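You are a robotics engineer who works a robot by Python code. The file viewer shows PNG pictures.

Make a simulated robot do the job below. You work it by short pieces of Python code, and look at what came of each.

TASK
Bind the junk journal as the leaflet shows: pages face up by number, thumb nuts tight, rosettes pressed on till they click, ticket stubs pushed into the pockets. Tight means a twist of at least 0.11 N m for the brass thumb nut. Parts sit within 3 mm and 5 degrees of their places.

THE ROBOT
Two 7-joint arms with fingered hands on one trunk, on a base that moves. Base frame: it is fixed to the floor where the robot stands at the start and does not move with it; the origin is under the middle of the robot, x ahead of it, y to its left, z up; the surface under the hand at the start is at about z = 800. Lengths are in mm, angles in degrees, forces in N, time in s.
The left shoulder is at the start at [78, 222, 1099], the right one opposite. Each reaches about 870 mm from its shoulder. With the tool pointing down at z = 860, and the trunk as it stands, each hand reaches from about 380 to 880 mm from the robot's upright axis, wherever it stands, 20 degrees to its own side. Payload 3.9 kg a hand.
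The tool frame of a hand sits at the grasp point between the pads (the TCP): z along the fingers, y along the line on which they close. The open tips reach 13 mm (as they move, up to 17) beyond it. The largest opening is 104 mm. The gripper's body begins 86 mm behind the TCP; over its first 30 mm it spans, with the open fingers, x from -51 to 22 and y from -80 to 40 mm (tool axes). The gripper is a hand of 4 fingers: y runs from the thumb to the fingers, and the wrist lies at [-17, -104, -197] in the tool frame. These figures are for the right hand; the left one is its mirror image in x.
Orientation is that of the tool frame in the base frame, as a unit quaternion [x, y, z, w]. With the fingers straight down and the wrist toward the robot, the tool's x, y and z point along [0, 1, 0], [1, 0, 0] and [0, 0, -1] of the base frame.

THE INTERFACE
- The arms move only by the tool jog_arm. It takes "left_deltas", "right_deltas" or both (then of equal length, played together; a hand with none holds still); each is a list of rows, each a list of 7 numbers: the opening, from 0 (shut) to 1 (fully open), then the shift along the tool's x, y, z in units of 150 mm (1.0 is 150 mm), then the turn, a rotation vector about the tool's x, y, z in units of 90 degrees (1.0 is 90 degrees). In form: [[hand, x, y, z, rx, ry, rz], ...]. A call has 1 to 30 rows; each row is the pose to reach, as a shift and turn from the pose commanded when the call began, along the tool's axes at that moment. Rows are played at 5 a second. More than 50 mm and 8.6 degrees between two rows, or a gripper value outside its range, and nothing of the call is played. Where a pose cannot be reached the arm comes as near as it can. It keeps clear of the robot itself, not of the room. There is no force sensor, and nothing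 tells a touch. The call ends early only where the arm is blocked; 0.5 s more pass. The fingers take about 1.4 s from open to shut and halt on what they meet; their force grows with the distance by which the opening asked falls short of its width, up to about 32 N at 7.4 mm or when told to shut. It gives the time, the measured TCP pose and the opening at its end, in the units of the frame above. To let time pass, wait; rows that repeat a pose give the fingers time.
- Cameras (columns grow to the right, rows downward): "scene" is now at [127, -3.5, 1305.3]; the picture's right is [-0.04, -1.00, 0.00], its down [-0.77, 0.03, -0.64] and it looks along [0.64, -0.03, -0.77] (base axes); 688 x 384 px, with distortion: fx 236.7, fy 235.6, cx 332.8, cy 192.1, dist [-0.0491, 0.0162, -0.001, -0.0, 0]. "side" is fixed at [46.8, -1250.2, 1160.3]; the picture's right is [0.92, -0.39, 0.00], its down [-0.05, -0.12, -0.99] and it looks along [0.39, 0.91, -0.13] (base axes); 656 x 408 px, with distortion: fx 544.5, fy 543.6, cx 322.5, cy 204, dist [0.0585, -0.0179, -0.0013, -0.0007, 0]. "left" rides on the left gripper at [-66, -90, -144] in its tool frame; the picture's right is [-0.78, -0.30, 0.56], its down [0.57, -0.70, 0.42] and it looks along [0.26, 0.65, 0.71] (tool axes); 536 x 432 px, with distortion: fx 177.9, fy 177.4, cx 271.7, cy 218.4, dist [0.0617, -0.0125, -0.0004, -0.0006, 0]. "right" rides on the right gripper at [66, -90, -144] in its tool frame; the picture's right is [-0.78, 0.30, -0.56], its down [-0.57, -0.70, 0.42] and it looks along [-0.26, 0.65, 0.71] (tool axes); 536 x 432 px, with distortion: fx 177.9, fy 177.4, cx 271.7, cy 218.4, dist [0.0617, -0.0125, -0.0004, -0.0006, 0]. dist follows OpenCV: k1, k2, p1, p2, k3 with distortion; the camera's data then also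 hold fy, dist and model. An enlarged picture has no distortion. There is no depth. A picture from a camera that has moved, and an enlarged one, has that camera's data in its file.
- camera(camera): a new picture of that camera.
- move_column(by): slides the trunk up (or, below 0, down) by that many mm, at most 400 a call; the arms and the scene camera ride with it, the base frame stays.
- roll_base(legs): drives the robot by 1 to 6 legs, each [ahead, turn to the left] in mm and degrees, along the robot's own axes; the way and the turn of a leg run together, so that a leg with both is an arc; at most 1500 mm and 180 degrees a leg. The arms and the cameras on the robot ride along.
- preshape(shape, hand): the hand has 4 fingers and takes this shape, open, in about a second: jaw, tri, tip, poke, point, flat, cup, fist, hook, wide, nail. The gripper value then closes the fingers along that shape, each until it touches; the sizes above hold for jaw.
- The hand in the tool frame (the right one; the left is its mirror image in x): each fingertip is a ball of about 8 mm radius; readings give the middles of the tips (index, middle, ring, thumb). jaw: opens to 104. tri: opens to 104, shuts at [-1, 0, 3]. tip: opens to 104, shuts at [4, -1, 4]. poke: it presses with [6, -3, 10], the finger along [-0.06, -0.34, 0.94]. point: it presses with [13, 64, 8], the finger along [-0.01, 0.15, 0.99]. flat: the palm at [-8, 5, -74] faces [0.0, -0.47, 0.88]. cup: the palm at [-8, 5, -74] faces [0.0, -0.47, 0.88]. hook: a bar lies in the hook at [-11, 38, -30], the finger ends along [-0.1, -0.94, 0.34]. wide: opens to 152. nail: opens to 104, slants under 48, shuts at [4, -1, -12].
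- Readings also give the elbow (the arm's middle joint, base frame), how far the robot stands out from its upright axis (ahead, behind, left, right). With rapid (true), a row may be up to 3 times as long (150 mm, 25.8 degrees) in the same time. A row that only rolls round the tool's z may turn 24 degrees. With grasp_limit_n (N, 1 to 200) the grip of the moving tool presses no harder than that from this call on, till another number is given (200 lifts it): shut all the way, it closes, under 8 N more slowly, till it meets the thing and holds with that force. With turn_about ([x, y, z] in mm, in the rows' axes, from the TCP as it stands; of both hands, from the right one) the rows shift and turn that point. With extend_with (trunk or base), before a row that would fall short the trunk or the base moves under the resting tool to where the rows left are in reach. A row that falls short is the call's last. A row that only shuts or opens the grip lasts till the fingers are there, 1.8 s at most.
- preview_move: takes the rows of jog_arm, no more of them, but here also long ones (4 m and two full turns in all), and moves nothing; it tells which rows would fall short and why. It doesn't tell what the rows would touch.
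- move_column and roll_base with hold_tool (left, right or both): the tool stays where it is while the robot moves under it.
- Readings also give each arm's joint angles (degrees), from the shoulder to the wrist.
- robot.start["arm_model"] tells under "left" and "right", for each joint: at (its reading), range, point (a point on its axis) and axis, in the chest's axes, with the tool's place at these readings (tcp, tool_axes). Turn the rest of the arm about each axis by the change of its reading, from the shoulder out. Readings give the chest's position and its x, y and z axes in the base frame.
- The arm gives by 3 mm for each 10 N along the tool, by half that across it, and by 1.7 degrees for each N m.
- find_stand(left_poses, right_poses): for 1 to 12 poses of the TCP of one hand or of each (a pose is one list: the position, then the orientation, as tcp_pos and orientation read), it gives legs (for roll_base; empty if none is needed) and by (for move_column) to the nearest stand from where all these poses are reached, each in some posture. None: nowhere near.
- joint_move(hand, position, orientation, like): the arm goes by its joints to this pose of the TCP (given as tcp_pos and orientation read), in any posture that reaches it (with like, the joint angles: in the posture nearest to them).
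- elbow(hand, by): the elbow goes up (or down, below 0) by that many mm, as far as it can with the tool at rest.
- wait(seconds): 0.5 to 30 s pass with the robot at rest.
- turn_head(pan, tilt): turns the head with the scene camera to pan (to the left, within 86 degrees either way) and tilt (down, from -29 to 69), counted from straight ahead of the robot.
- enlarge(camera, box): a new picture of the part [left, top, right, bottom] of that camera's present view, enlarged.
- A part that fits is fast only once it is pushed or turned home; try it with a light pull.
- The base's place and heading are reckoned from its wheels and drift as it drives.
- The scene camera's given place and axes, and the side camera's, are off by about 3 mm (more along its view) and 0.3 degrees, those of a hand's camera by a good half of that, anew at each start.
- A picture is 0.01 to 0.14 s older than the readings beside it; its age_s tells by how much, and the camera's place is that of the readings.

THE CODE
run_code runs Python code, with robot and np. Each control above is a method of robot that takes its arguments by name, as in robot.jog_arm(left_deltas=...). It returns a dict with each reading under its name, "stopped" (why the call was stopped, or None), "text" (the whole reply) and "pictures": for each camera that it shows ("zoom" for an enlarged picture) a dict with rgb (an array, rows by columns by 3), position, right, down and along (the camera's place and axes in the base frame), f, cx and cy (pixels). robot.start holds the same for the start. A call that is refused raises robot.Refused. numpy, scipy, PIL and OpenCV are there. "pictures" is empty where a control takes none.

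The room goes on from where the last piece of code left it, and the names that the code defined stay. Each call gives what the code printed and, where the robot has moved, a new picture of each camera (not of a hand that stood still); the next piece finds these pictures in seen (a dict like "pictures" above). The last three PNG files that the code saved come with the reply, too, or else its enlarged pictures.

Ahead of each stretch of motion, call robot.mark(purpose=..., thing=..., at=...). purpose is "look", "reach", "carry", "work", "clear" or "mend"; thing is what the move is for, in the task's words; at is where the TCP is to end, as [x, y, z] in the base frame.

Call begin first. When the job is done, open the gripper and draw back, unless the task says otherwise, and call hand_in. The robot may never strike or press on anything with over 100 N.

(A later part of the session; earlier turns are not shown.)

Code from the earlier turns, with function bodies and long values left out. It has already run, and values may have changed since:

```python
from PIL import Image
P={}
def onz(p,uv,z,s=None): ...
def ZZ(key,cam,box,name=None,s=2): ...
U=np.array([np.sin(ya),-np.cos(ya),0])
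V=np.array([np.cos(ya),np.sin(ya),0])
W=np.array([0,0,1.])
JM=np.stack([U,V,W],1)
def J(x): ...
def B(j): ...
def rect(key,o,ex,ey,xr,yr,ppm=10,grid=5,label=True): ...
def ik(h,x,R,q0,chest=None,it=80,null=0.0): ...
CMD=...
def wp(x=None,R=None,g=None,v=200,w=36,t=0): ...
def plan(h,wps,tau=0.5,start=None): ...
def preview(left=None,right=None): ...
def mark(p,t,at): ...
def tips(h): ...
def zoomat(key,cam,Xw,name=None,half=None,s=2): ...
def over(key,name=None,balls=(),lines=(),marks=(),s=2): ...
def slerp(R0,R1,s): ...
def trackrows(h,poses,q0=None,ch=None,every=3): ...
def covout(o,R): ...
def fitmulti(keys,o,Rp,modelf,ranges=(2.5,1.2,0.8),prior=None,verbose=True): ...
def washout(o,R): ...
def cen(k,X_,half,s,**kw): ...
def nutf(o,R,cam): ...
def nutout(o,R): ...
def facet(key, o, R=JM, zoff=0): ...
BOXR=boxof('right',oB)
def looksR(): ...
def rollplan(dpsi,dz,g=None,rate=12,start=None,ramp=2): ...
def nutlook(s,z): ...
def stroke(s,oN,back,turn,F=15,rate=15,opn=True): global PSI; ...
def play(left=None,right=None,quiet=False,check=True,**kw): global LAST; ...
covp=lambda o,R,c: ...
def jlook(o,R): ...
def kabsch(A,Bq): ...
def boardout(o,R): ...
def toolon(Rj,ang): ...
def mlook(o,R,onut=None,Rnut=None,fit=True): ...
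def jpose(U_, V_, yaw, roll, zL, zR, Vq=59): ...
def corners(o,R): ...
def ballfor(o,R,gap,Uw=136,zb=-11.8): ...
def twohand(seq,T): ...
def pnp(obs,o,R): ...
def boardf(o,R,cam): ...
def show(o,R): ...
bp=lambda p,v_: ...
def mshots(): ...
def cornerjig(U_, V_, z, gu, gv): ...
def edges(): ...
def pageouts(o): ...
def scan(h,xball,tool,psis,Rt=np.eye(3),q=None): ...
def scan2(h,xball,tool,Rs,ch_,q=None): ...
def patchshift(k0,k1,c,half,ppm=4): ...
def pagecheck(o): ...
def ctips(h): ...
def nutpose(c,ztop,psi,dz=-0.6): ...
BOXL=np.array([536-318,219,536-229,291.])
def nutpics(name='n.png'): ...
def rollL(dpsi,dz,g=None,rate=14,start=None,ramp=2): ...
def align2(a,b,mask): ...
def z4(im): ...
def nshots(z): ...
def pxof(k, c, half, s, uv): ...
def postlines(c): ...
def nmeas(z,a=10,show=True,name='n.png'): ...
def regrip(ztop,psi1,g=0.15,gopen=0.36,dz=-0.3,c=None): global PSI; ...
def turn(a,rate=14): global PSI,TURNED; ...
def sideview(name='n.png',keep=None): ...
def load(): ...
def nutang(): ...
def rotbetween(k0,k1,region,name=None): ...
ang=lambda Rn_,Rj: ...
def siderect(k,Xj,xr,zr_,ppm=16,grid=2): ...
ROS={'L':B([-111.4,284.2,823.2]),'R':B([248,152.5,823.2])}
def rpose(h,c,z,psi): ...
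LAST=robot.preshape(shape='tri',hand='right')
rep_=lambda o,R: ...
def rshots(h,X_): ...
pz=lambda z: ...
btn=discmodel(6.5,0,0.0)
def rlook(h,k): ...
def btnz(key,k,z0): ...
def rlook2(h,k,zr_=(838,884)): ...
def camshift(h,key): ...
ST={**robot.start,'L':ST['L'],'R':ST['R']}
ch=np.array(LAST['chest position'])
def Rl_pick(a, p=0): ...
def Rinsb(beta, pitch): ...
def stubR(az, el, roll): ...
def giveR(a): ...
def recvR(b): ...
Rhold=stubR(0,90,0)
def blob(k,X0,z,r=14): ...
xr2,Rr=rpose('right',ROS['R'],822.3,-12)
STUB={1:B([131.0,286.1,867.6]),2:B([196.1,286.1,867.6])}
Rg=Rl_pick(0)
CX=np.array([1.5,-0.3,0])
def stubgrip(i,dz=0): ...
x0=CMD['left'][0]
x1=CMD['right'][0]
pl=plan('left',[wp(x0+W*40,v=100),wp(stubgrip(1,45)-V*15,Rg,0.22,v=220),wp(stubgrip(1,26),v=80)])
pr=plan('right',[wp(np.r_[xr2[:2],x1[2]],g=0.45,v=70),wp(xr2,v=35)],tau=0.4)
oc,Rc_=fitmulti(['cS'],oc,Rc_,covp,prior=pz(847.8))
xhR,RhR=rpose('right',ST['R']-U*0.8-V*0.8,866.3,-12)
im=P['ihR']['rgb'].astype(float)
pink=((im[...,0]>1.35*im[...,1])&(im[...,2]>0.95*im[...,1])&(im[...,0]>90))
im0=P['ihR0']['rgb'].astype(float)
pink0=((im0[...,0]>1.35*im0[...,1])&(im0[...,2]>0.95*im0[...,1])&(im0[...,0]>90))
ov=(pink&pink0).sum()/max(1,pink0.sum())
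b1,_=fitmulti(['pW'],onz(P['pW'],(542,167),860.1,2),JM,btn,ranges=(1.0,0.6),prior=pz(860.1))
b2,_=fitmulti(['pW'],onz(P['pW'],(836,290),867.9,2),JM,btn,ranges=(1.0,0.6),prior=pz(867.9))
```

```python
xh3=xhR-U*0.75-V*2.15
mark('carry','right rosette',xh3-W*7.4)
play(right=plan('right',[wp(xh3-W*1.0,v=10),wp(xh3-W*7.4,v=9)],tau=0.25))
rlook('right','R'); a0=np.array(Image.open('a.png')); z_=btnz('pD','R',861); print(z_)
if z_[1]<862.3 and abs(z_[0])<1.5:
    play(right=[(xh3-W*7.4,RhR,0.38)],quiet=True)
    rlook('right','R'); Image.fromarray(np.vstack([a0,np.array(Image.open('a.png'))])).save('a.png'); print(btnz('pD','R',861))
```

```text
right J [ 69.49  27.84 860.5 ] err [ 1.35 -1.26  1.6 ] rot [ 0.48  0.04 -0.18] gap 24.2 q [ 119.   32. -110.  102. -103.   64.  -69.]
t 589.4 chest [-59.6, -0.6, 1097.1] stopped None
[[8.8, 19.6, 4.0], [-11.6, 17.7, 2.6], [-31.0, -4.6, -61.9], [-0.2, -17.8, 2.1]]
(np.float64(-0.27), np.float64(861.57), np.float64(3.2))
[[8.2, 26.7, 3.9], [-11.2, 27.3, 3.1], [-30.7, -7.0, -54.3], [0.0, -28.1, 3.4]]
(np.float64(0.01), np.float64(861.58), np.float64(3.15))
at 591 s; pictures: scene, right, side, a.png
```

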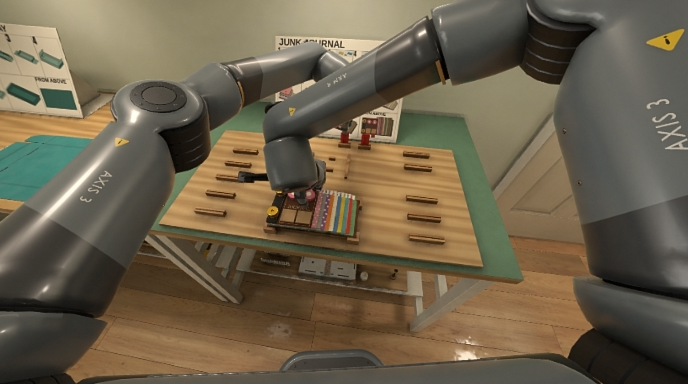

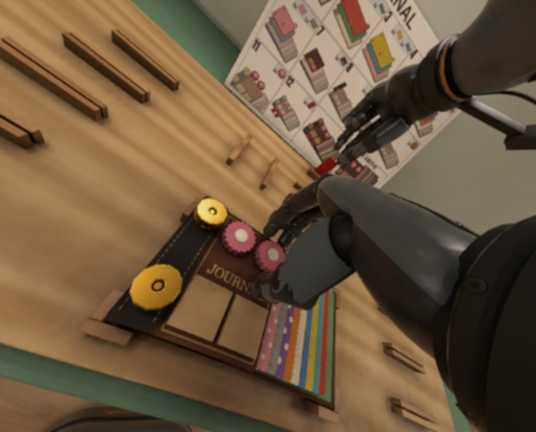

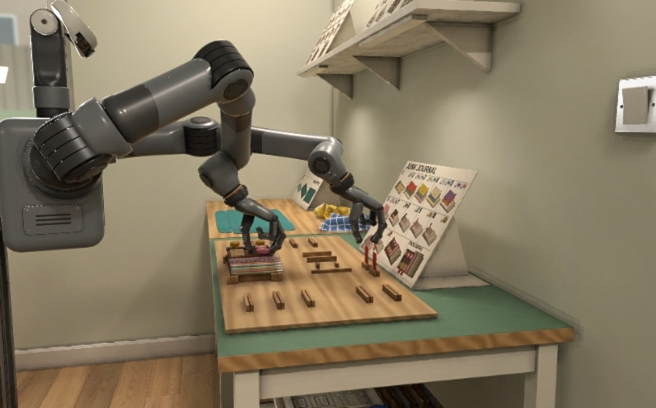

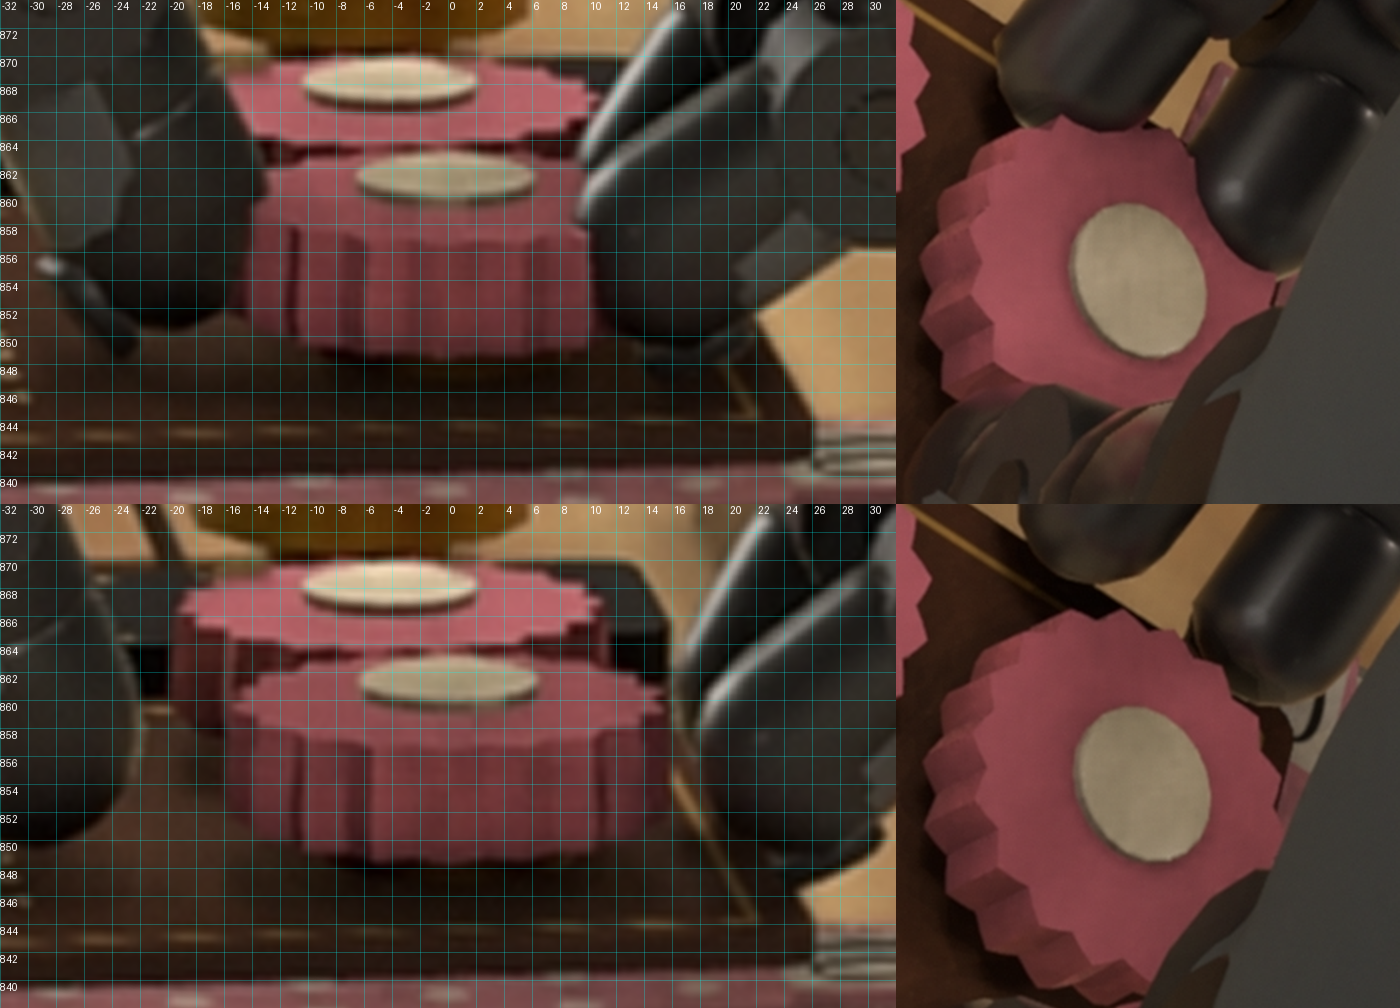

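```python
xpR=np.r_[(xh3+V*1.2)[:2],874.5]
mark('work','right rosette',xpR-W*11.3)
play(right=plan('right',[wp(xpR-W*1,v=50),wp(xpR,g=0.02,t=0.5)],tau=0.2),grasp_limit_n=200,quiet=True)
rlook2('right','R'); a0=np.array(Image.open('a.png'))
play(right=plan('right',[wp(xpR-W*3.5,v=15),wp(xpR-W*11.3,v=9)],tau=0.3))
rlook2('right','R'); Image.fromarray(np.vstack([a0,np.array(Image.open('a.png'))])).save('a.png')
```

```text
[[6.8, 8.7, 4.3], [-11.3, 8.5, 4.0], [-30.7, -7.0, -54.3], [0.3, -10.3, 2.8]] (np.float64(-1.22), np.float64(861.49), np.float64(4.2))
right J [ 69.52  29.79 871.1 ] err [ 1.39 -0.51  7.9 ] rot [ 0.47  0.2  -0.09] gap 4.0 q [ 119.   33. -109.  102. -102.   64.  -70.]
t 596.5 chest [-60.6, -0.4, 1097.6] stopped None
[[7.9, 9.6, 3.0], [-11.3, 8.5, 4.0], [-30.7, -7.0, -54.3], [0.3, -10.3, 2.8]] (np.float64(-1.69), np.float64(859.56), np.float64(4.45))
at 596 s; pictures: scene, right, side, a.png
```

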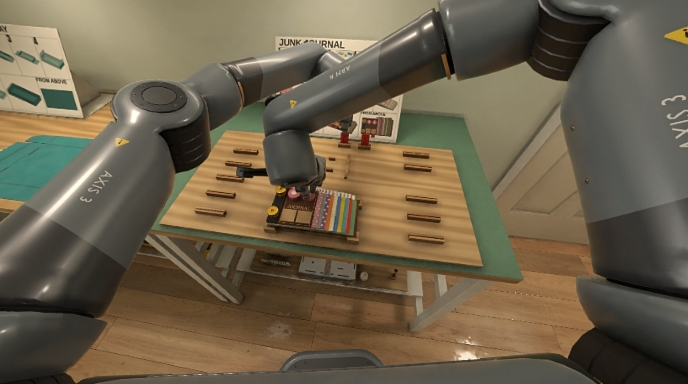

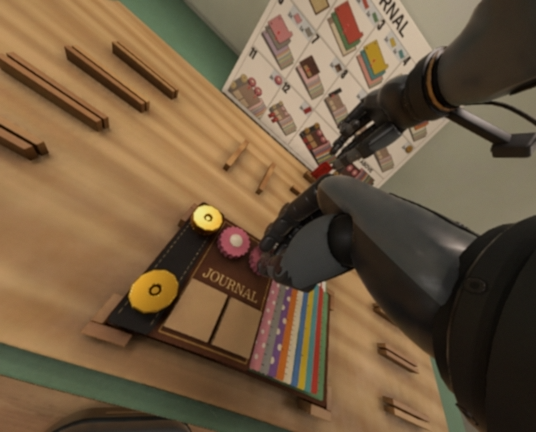

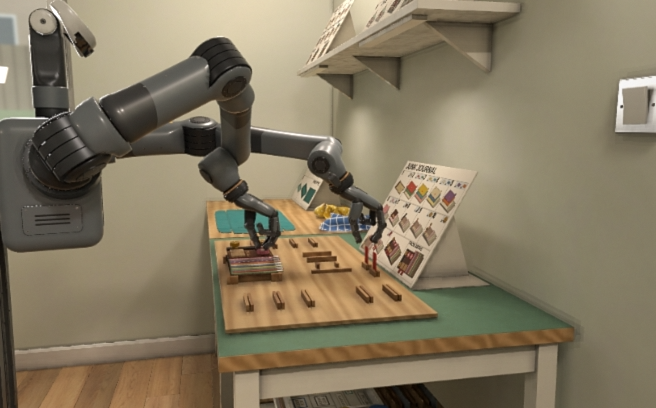

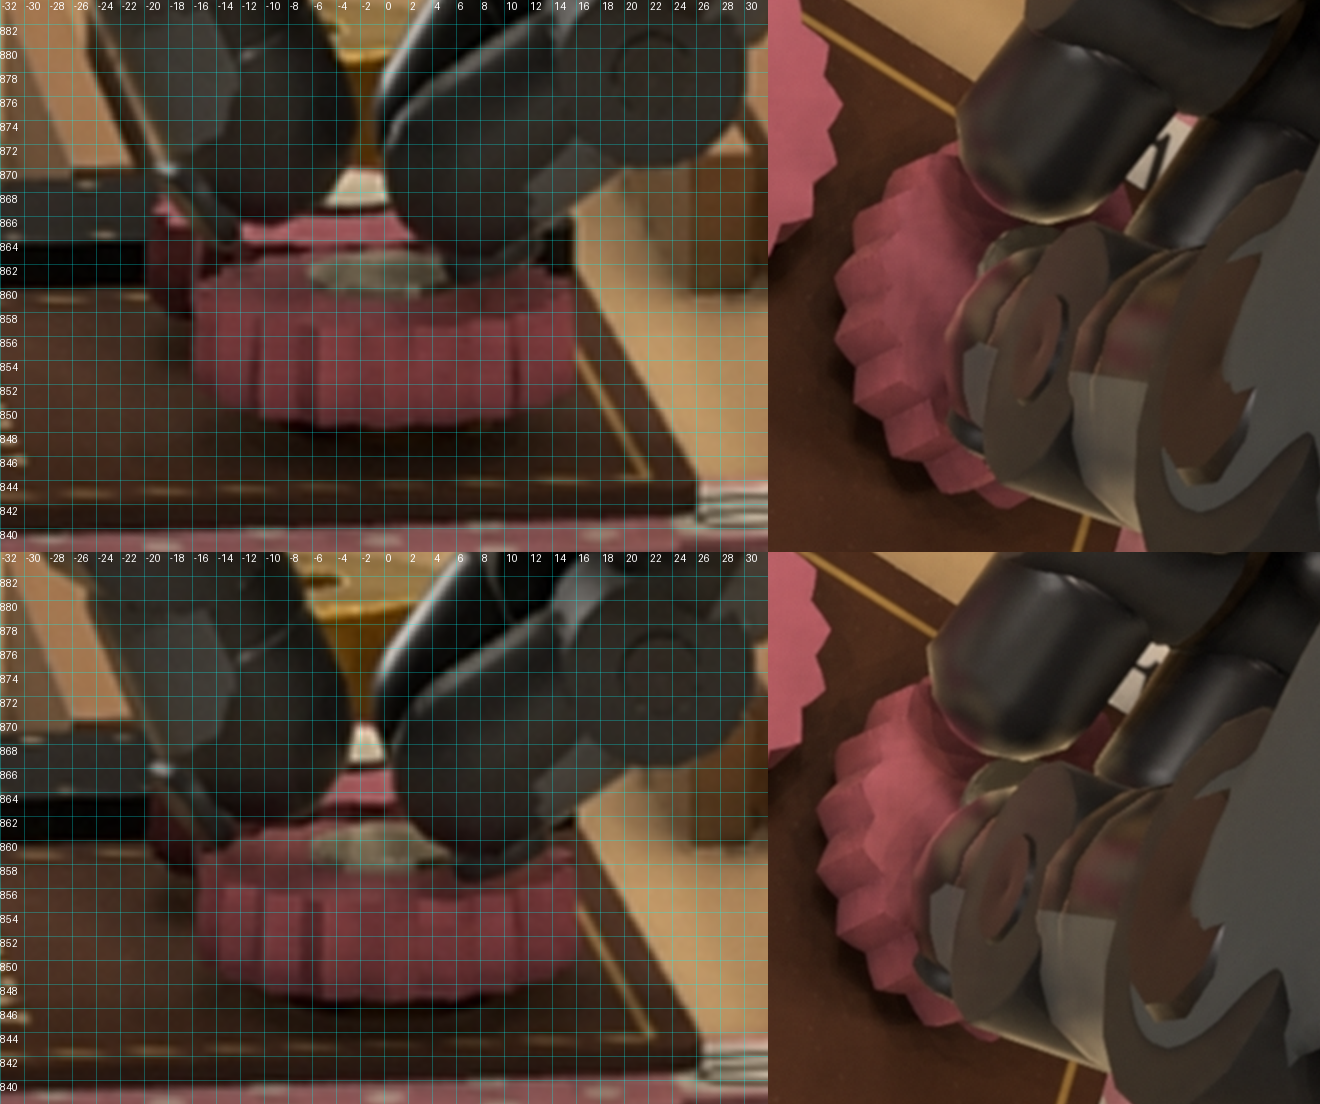

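```python
xqR=xh3-W*7.8+V*0.9
play(right=plan('right',[wp(xpR-W*0.8,v=30),wp(xpR+V*0.5,g=0.42,t=0.5),wp(xqR,v=40)],tau=0.2),quiet=True)
zoomat('u0','side',ST['R']+W*8); print('rest',btnz('u0','R',860.5))
play(right=[(xqR,RhR,0.18)],grasp_limit_n=4,quiet=True)
play(right=plan('right',[wp(xqR+W*2.6,v=10)],tau=0.2))
zoomat('u1','side',ST['R']+W*8); print(btnz('u1','R',862),LAST['right_fingertips'])
Image.fromarray(np.vstack([siderect(k,J(ST['R']),(-60,40),(826,876),ppm=10,grid=2) for k in ('u0','u1')])).save('a.png')
```

```text
rest (np.float64(0.39), np.float64(860.43), np.float64(3.3))
right J [ 69.23  29.73 862.8 ] err [ 1.1  -0.27  1.7 ] rot [ 0.41 -0.05 -0.18] gap 19.5 q [ 118.   32. -110.  102. -103.   64.  -70.]
t 601.3 chest [-60.0, -0.1, 1097.8] stopped None
(np.float64(0.65), np.float64(861.54), np.float64(3.05)) [[8.0, 16.4, 3.8], [-10.6, 18.0, 3.2], [-29.2, -6.3, -61.5], [0.6, -16.6, 2.0]]
at 601 s; pictures: scene, right, side, a.png
```

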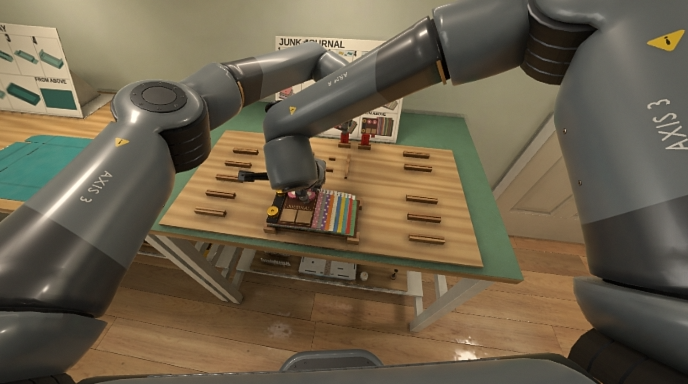

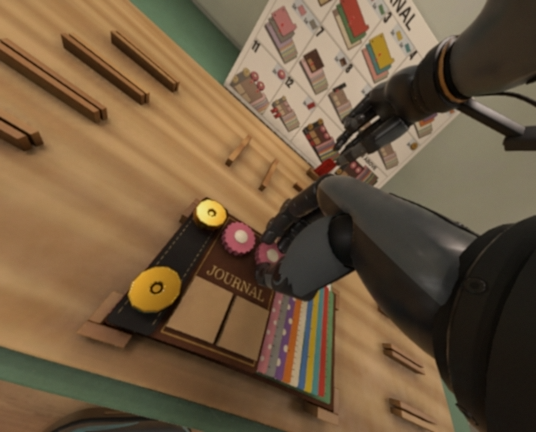

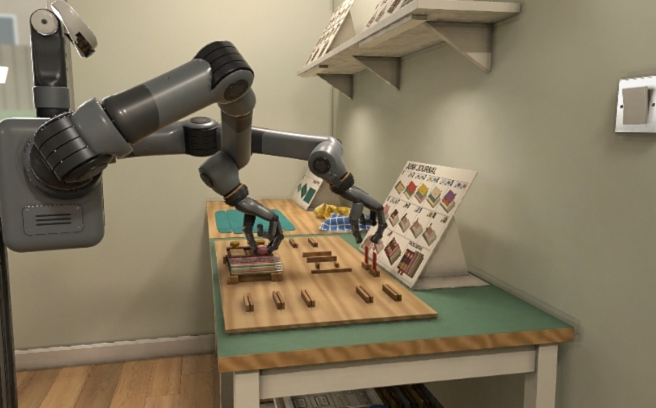

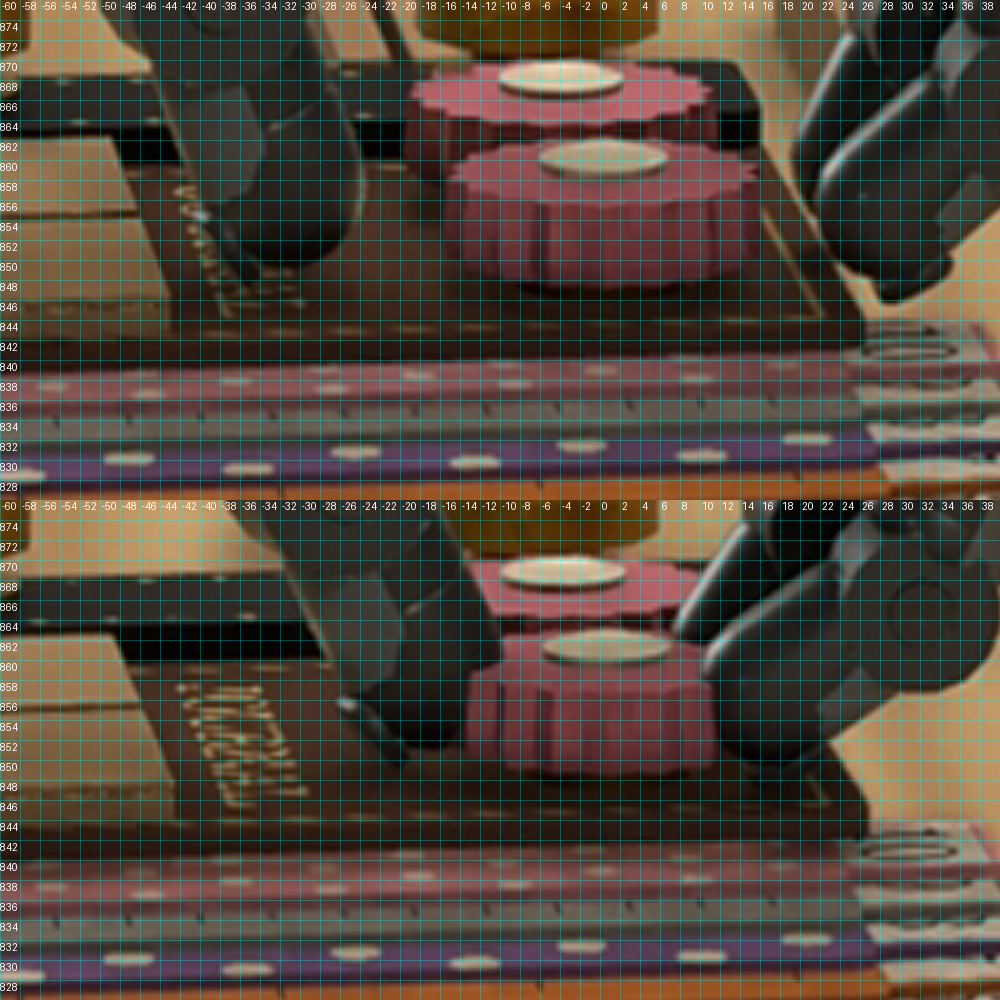

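```python
mark('clear','right rosette',xqR+W*30)
play(right=plan('right',[wp(xqR-V*0.3,v=10)],tau=0.2),quiet=True)
play(right=[(xqR-V*0.3,RhR,0.38)],quiet=True)
def stubout(c,Rs,t=0.7):
    q=np.array([[-12.65,-28],[12.65,-28],[12.65,25],[9.65,28],[-9.65,28],[-12.65,25],[-12.65,-28]]); return [c+np.c_[q,np.full(7,t)]@Rs.T]
def stublook(i):
    c=STUB[i]-W*28; pts=[c-W*10,c+W*55,c+W*55+V*25,c+W*55-V*25]
    zoomat('kD','side',pts); zoomat('kS','scene',pts); zoomat('kR','right',pts); ZZ('kL','left',BOXL)
    tp=tips('left')[[0,1,3]]; print(J(tp))
    a=siderect('kD',J(STUB[i]),(-30,30),(835,905),ppm=8,grid=5)
    b=rect('kS',B([J(STUB[i])[0],286,0]),U,W,(-30,30),(835,905),ppm=8,grid=5)
    Image.fromarray(np.hstack([a,b,cen('kL',STUB[i],280,2,lines=stubout(c,Rhold),balls=[(t,8) for t in tp])])).save('a.png')
stublook(1)
```

```text
[[141.49 303.59 883.67]
 [122.29 303.51 884.33]
 [133.24 264.5  885.1 ]]
at 604 s; pictures: scene, right, side, a.png
```

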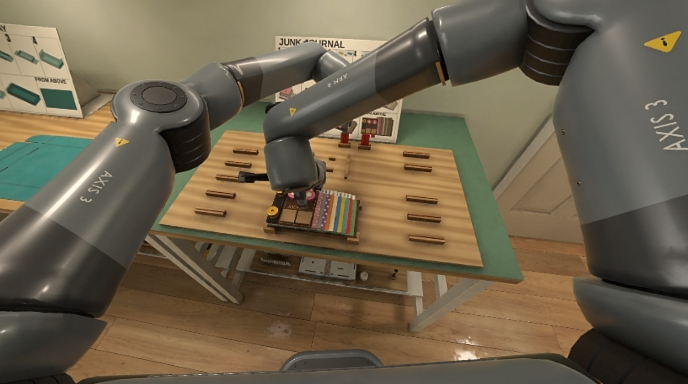

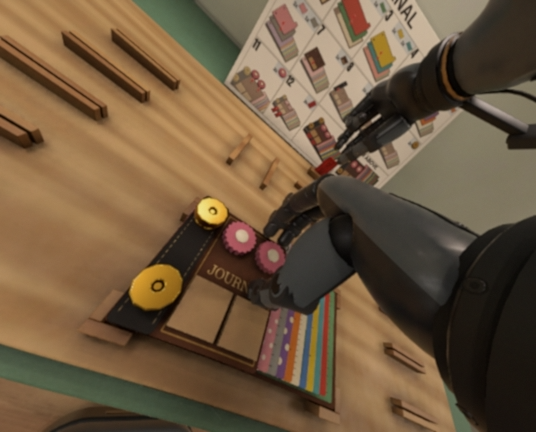

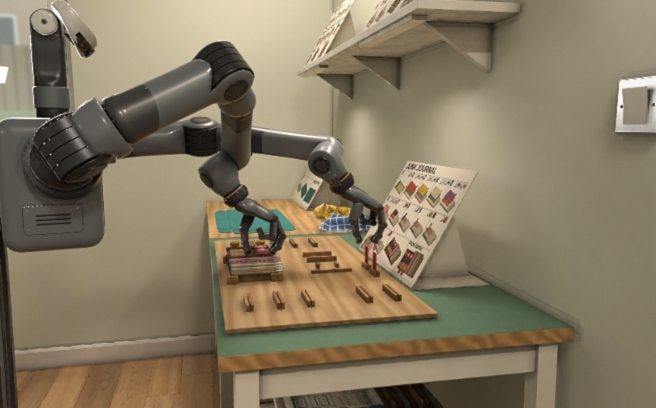

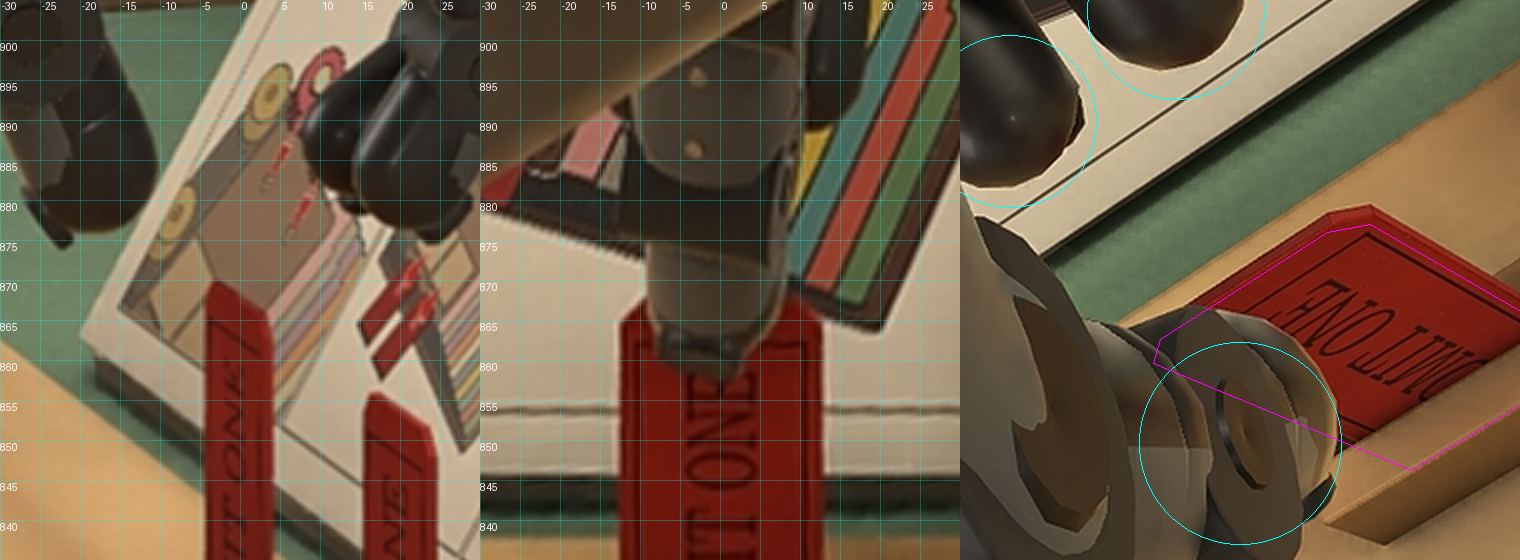

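```python
BETA=20
Rsh=stubR(72,12,0); csh=B([130,115,925])
GIV=np.array([1.5,21.7,-0.3])   # giver's TCP in the stub frame (checked below)
print(Rhold.T@(stubgrip(1)-(STUB[1]-W*28)))
GIV=Rhold.T@(stubgrip(1)-(STUB[1]-W*28))
RCV=np.array([3.25,-22.1,-0.5])
def giver(c,Rs): return c+Rs@GIV,Rs@giveR(0)
def recv(c,Rs,back=0): R=Rs@recvR(BETA); return c+Rs@RCV-R[:,2]*back,R
xg_h,Rg_h=giver(csh,Rsh); xs_,Rs_=recv(csh,Rsh,32)
xR0,RR0,_=CMD['right']
Rsi=stubR(0,-14,0); ci=B([34,-82,862]); xi_,Ri_=recv(ci,Rsi)
wl=[wp(stubgrip(1),g=0.16,v=50),wp(stubgrip(1,25),v=60),wp(xg_h,Rg_h,v=150)]
wr=[wp(xR0+W*40,v=80),wp(xs_,Rs_,0.2,v=150)]
pl=plan('left',wl); pr=plan('right',wr); print(len(pl),len(pr))
n=max(len(pl),len(pr)); pl+= [pl[-1]]*(n-len(pl)); pr+=[pr[-1]]*(n-len(pr))
pr2=plan('right',[wp(B([110,-10,915]),slerp(Rs_,Ri_,0.6),v=150),wp(xi_,Ri_,v=150),wp(xi_+V*35-W*6,v=50)],start=pr[-1])
pl2=plan('left',[wp(xg_h-Rg_h[:,2]*30,v=80),wp(stubgrip(2,30),Rg,v=150)],start=pl[-1])
preview(left=pl+pl2,right=pr+pr2)
trackrows('right',pr+pr2,every=5); trackrows('left',pl+pl2,every=5)
```

```text
[ 1.5 21.7 -0.3]
22 23
42 rows: every row is in reach
left fingertips at the last pose, as now bent (base frame): [[679.0, -144.0, 888.0], [682.0, -124.0, 888.0], [660.0, -100.0, 946.0], [642.0, -127.0, 889.0]]
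right fingertips at the last pose, as now bent (base frame): [[342.0, 85.0, 833.0], [339.0, 104.0, 833.0], [288.0, 112.0, 882.0], [354.0, 91.0, 892.0]]
0 [ 117.   33. -108.  102. -104.   65.  -70.] 0.0 [ 361.  -64. 1257.]
5 [110.  46. -99. 103. -98.  66. -75.] 0.0 [ 432.  -56. 1241.]
10 [ 91.  63. -90. 102. -82.  55. -80.] 0.0 [ 532.  -66. 1177.]
15 [ 69.  72. -78.  99. -58.  46. -89.] 0.0 [ 593. -100. 1115.]
20 [ 45.  74. -65.  98. -32.  41. -96.] 0.0 [ 626. -140. 1056.]
25 [ 42.  79. -66. 113. -37.  22. -79.] 0.0 [ 644. -161. 1069.]
30 [ 114.   57. -137.  144.   -6.  -46.  -49.] 13.5 [ 494.  -76. 1249.]
35 [ 104.   21. -107.  136.   42.  -82.  -38.] 0.0 [ 319.  -46. 1180.]
39 [ 103.   24. -108.  134.   40.  -79.  -41.] 0.0 [ 334.  -41. 1176.]
0 [  95.   19.  -91.   38.  -92.   50. -147.] 0.0 [ -53. -111. 1135.]
5 [  94.   19.  -89.   38.  -93.   52. -147.] 0.0 [ -54. -111. 1131.]
10 [  91.   22.  -82.   35.  -81.   71. -136.] 0.0 [ -71. -113. 1127.]
15 [  85.   29.  -76.   41.  -68.   83. -117.] 0.0 [-117. -124. 1107.]
20 [ 75.  41. -72.  57. -52.  84. -95.] 0.0 [-182. -157. 1078.]
25 [ 76.  42. -75.  54. -50.  86. -98.] 0.0 [-183. -157. 1086.]
30 [  88.   28.  -82.   37.  -62.   82. -119.] 0.0 [-105. -120. 1118.]
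35 [  95.   15.  -87.   28.  -76.   70. -137.] 0.0 [ -35. -110. 1132.]
40 [  97.    7.  -90.   26.  -90.   53. -147.] 0.0 [   7. -111. 1128.]
41 [  97.    7.  -90.   26.  -91.   53. -147.] 0.0 [   9. -111. 1127.]
at 604 s; pictures: scene, side
```

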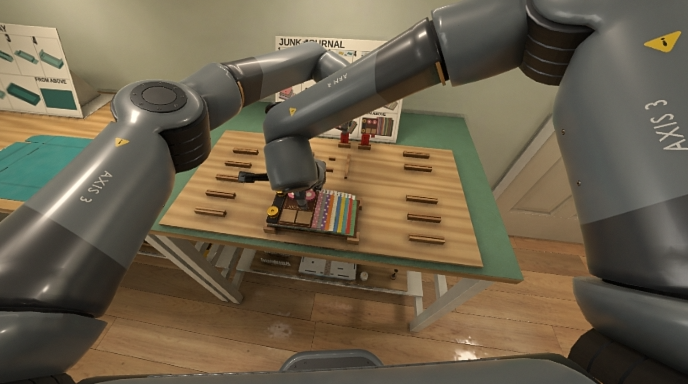

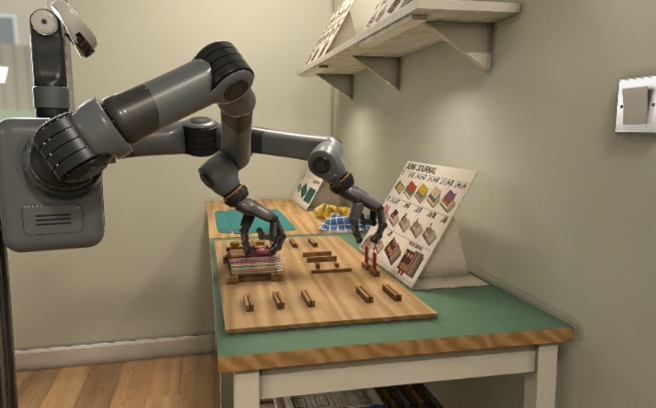

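```python
def trk(h,poses,q0):
    q=np.array(q0,float); Q=[]; E=0; M=999
    for x,R,g in poses:
        q,e,m,el=ik(h,x,R,q,ch,it=14,null=0.15); Q.append(q.copy()); E=max(E,e); M=min(M,m)
    Q=np.array(Q); return Q,E,M
def summ(Q,E,M): return 'err %.1f marg %d minq6 %d maxstep %d end %s'%(E,M,np.abs(Q[:,5]).min(),np.abs(np.diff(Q,axis=0)).max(),Q[-1].round().astype(int).tolist())
ch=np.array(LAST['chest position'])
for az,el,c_ in ((72,12,(130,115,925)),(72,0,(110,115,935)),(75,-12,(100,110,945)),(65,-10,(80,100,945)),(80,-20,(100,110,960))):
    Rs=stubR(az,el,0); c=B(c_); xg,Rg2=giver(c,Rs); xs,Rs2=recv(c,Rs,32); xr_,_=recv(c,Rs)
    QL=trk('left',plan('left',[wp(stubgrip(1,25),v=60),wp(xg,Rg2,v=150)]),LAST['left_joint angles'])
    pr=plan('right',[wp(xR0+W*40,v=80),wp(xs,Rs2,0.2,v=150),wp(xr_)]); QR=trk('right',pr,LAST['right_joint angles'])
    print((az,el,c_),'\n  L',summ(*QL),'\n  R',summ(*QR))
    for via_ in ((0,-30,(90,90,930)),(20,-30,(100,100,930)),(30,-25,(90,90,930))):
        xv,Rv_=recv(B(via_[2]),stubR(via_[0],via_[1],0))
        p2=plan('right',[wp(xv,Rv_,v=150),wp(xi_+W*15,Ri_,v=150),wp(xi_+V*35-W*6,v=50)],start=pr[-1],tau=0.8); print('   via',via_,len(p2),summ(*trk('right',p2,QR[0][-1])))
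```

```text
(72, 12, (130, 115, 925)) 
  L err 0.0 marg 25 minq6 51 maxstep 5 end [75, 42, -73, 58, -51, 84, -94] 
  R err 0.0 marg 38 minq6 38 maxstep 5 end [45, 70, -64, 98, -32, 38, -92]
   via (0, -30, (90, 90, 930)) 27 err 0.0 marg 23 minq6 14 maxstep 27 end [109, 21, -97, 117, -124, 73, 124]
   via (20, -30, (100, 100, 930)) 25 err 0.0 marg 20 minq6 23 maxstep 19 end [108, 21, -96, 117, -124, 74, 123]
   via (30, -25, (90, 90, 930)) 23 err 0.0 marg 18 minq6 24 maxstep 19 end [108, 21, -96, 118, -125, 74, 123]
(72, 0, (110, 115, 935)) 
  L err 0.0 marg 24 minq6 50 maxstep 4 end [69, 41, -69, 52, -44, 88, -101] 
  R err 0.0 marg 38 minq6 42 maxstep 4 end [60, 70, -72, 98, -44, 42, -70]
   via (0, -30, (90, 90, 930)) 26 err 0.0 marg 22 minq6 29 maxstep 18 end [108, 21, -97, 117, -124, 74, 123]
   via (20, -30, (100, 100, 930)) 24 err 0.0 marg 20 minq6 34 maxstep 15 end [108, 21, -96, 118, -125, 74, 123]
   via (30, -25, (90, 90, 930)) 22 err 0.0 marg 18 minq6 34 maxstep 16 end [107, 21, -96, 118, -125, 75, 122]
(75, -12, (100, 110, 945)) 
  L err 0.0 marg 20 minq6 50 maxstep 4 end [62, 41, -65, 53, -37, 88, -102] 
  R err 0.0 marg 38 minq6 54 maxstep 3 end [72, 68, -77, 93, -51, 54, -57]
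   via (0, -30, (90, 90, 930)) 26 err 0.0 marg 22 minq6 42 maxstep 14 end [108, 21, -96, 117, -124, 74, 123]
   via (20, -30, (100, 100, 930)) 24 err 0.0 marg 20 minq6 45 maxstep 13 end [107, 21, -96, 118, -125, 75, 123]
   via (30, -25, (90, 90, 930)) 22 err 0.0 marg 18 minq6 44 maxstep 15 end [107, 21, -96, 118, -125, 75, 122]
(65, -10, (80, 100, 945)) 
  L err 0.0 marg 5 minq6 51 maxstep 5 end [69, 36, -72, 40, -35, 101, -112] 
  R err 0.0 marg 38 minq6 43 maxstep 2 end [72, 69, -77, 102, -59, 43, -40]
   via (0, -30, (90, 90, 930)) 25 err 0.0 marg 22 minq6 39 maxstep 14 end [108, 21, -96, 118, -124, 74, 123]
   via (20, -30, (100, 100, 930)) 23 err 0.0 marg 20 minq6 41 maxstep 12 end [107, 21, -96, 118, -125, 75, 123]
   via (30, -25, (90, 90, 930)) 21 err 0.0 marg 18 minq6 41 maxstep 15 end [107, 21, -95, 118, -125, 75, 122]
(80, -20, (100, 110, 960)) 
  L err 0.0 marg 20 minq6 50 maxstep 5 end [56, 43, -59, 59, -33, 83, -100] 
  R err 0.0 marg 38 minq6 65 maxstep 3 end [81, 64, -80, 87, -51, 66, -56]
   via (0, -30, (90, 90, 930)) 26 err 0.0 marg 22 minq6 48 maxstep 13 end [109, 21, -97, 117, -124, 74, 123]
   via (20, -30, (100, 100, 930)) 24 err 0.0 marg 20 minq6 50 maxstep 13 end [108, 21, -96, 118, -125, 75, 123]
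   via (30, -25, (90, 90, 930)) 22 err 0.0 marg 18 minq6 46 maxstep 16 end [107, 21, -96, 118, -125, 75, 122]
at 604 s; pictures: none, as the robot has not moved
```

```python
Rsh=stubR(78,-10,0); csh=B([100,120,950])
mark('reach','first ticket stub',stubgrip(1))
play(left=plan('left',[wp(stubgrip(1),g=0.14,v=45)],tau=0.3),right=plan('right',[wp(xR0+W*40,v=60)],tau=0.3))
stublook(1); print(LAST['left_fingertips'])
Image.fromarray(cen('kR',STUB[1]-W*10,300,2)).save('b.png')
```

```text
left J [131.89 285.6  861.9 ] err [-0.61 -0.8   0.6 ] rot [-0.02  0.16 -0.07] gap 14.4 q [  93.   18.  -92.   38.  -92.   48. -146.]
right J [ 69.49  29.98 898.7 ] err [1.35 0.28 0.2 ] rot [ 0.4   0.11 -0.09] gap 39.6 q [ 121.   36. -107.  103.  -99.   66.  -74.]
t 605.6 chest [-59.9, -0.1, 1097.8] stopped None
[[139.6  299.99 857.47]
 [120.7  300.42 858.63]
 [132.06 270.3  858.1 ]]
[[-7.7, 14.4, 4.4], [11.2, 14.8, 3.3], [30.1, -6.8, -55.0], [-0.2, -15.3, 3.8]]
at 606 s; pictures: scene, right, left, side, a.png, b.png
```

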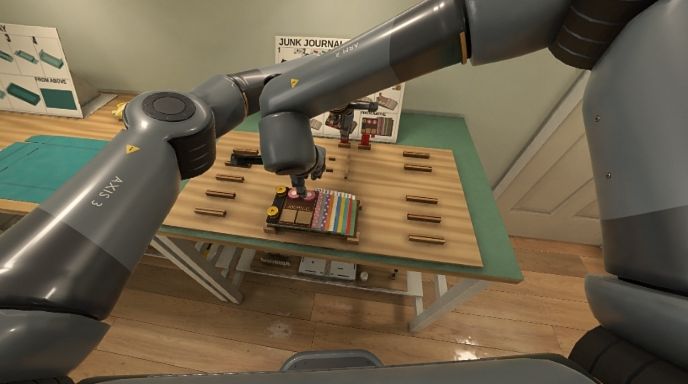

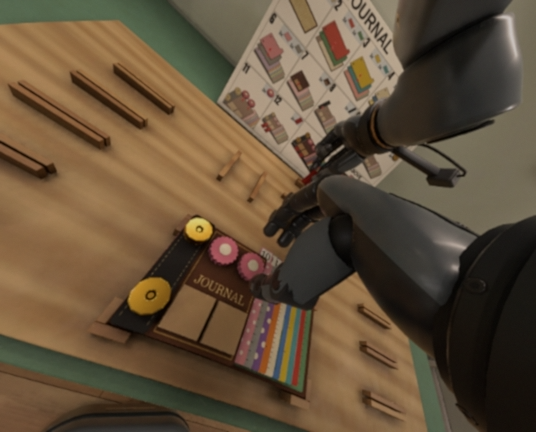

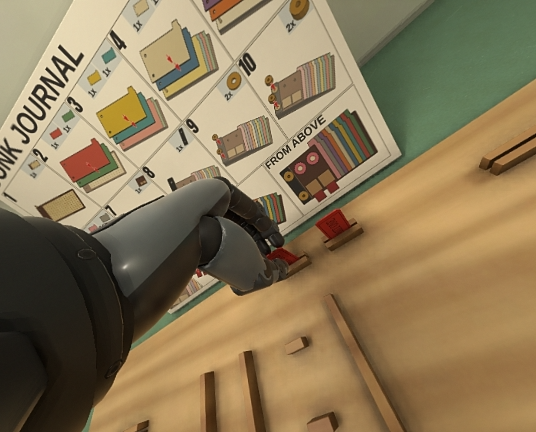

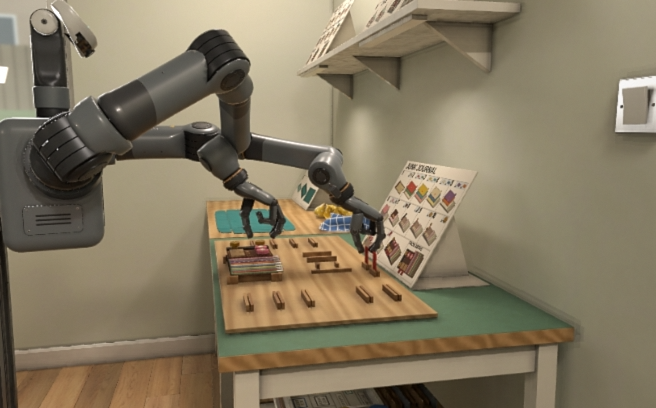

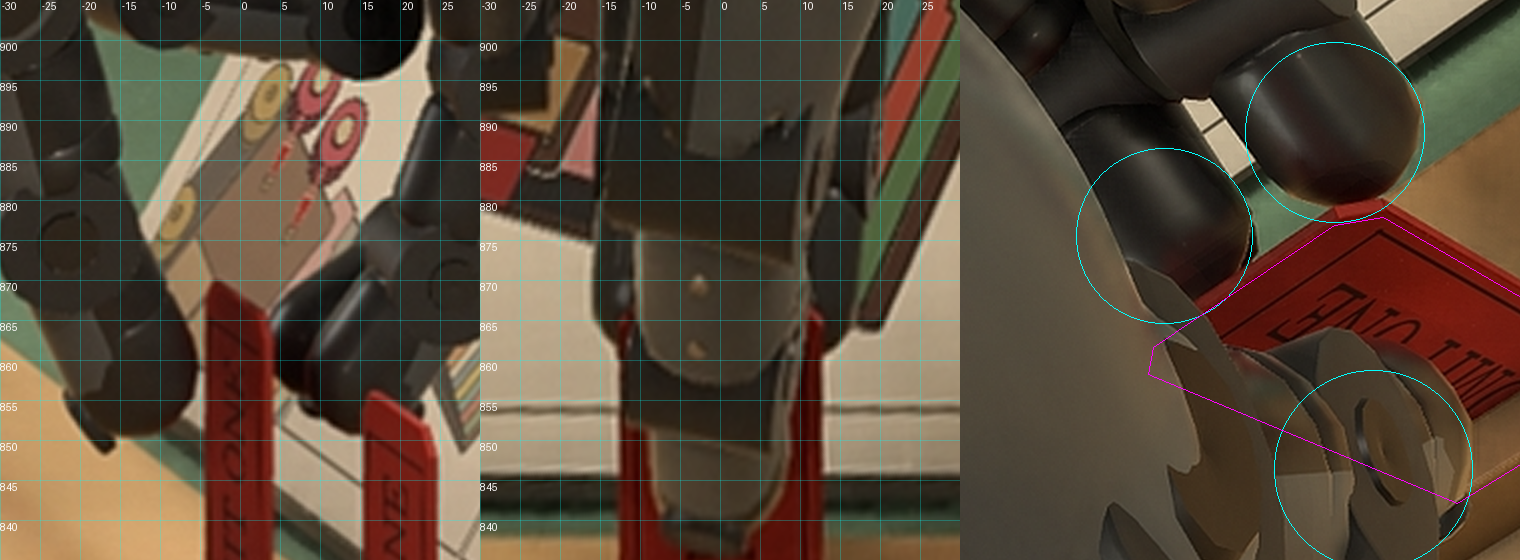

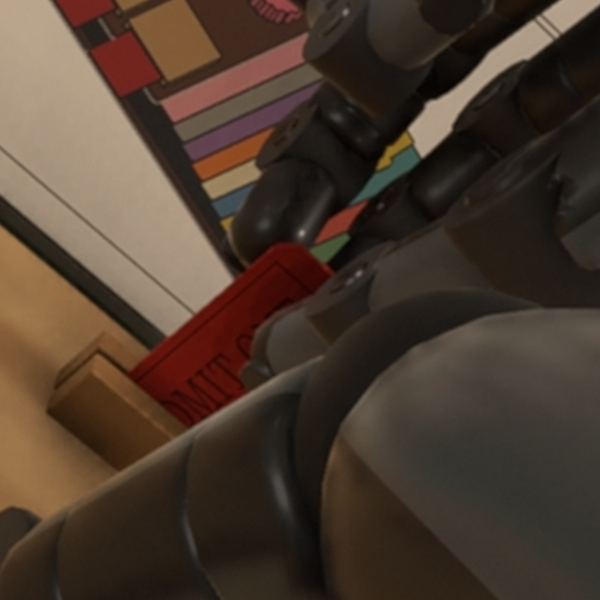

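```python
play(left=[(stubgrip(1),Rg,0.0)],grasp_limit_n=8); print(LAST['left_fingertips'])
stublook(1); a0=np.array(Image.open('a.png'))
tp=np.array(LAST['left_fingertips']); ok=(tp[0,1]-tp[3,1]>11)&(tp[1,1]-tp[3,1]>11)&(abs(tp[3,0])<5)
if ok:
    mark('carry','first ticket stub',giver(csh,Rsh)[0])
    play(left=plan('left',[wp(stubgrip(1,24),v=40)],tau=0.3)); print(LAST['left_fingertips'])
    STUB[3]=STUB[1]+W*24; c=STUB[3]-W*28
    zoomat('kD','side',[c-W*35,c+W*45]); zoomat('kS','scene',[c-W*35,c+W*45]); ZZ('kL','left',BOXL)
    a=siderect('kD',J(STUB[1]),(-30,30),(830,900),ppm=8,grid=5); b=rect('kS',B([J(STUB[1])[0],286,0]),U,W,(-30,30),(830,900),ppm=8,grid=5)
    Image.fromarray(np.vstack([a0,np.hstack([a,b,cen('kL',STUB[3],280,2,lines=stubout(c,Rhold))])])).save('a.png')
```

```text
left J [131.95 285.82 861.8 ] err [-0.55 -0.58  0.5 ] rot [-0.02  0.16 -0.07] gap 0.0 q [  93.   18.  -92.   38.  -92.   48. -146.]
t 607.1 chest [-59.8, -0.1, 1097.8] stopped None
[[-7.1, 5.4, 2.6], [11.3, 5.4, 4.7], [30.5, -7.0, -58.1], [0.4, -6.5, 2.5]]
[[139.05 291.21 859.18]
 [120.65 291.23 857.13]
 [131.54 279.32 859.3 ]]
left J [133.21 283.51 886.3 ] err [ 0.71 -2.89  1.  ] rot [ 0.15  0.18 -0.07] gap 0.0 q [  95.   20.  -92.   39.  -92.   50. -146.]
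t 608.4 chest [-60.0, -0.1, 1097.8] stopped None
[[-7.1, 5.4, 2.6], [11.5, 4.6, 2.3], [30.0, -5.1, -64.2], [0.4, -6.5, 2.5]]
at 608 s; pictures: scene, left, side, a.png
```

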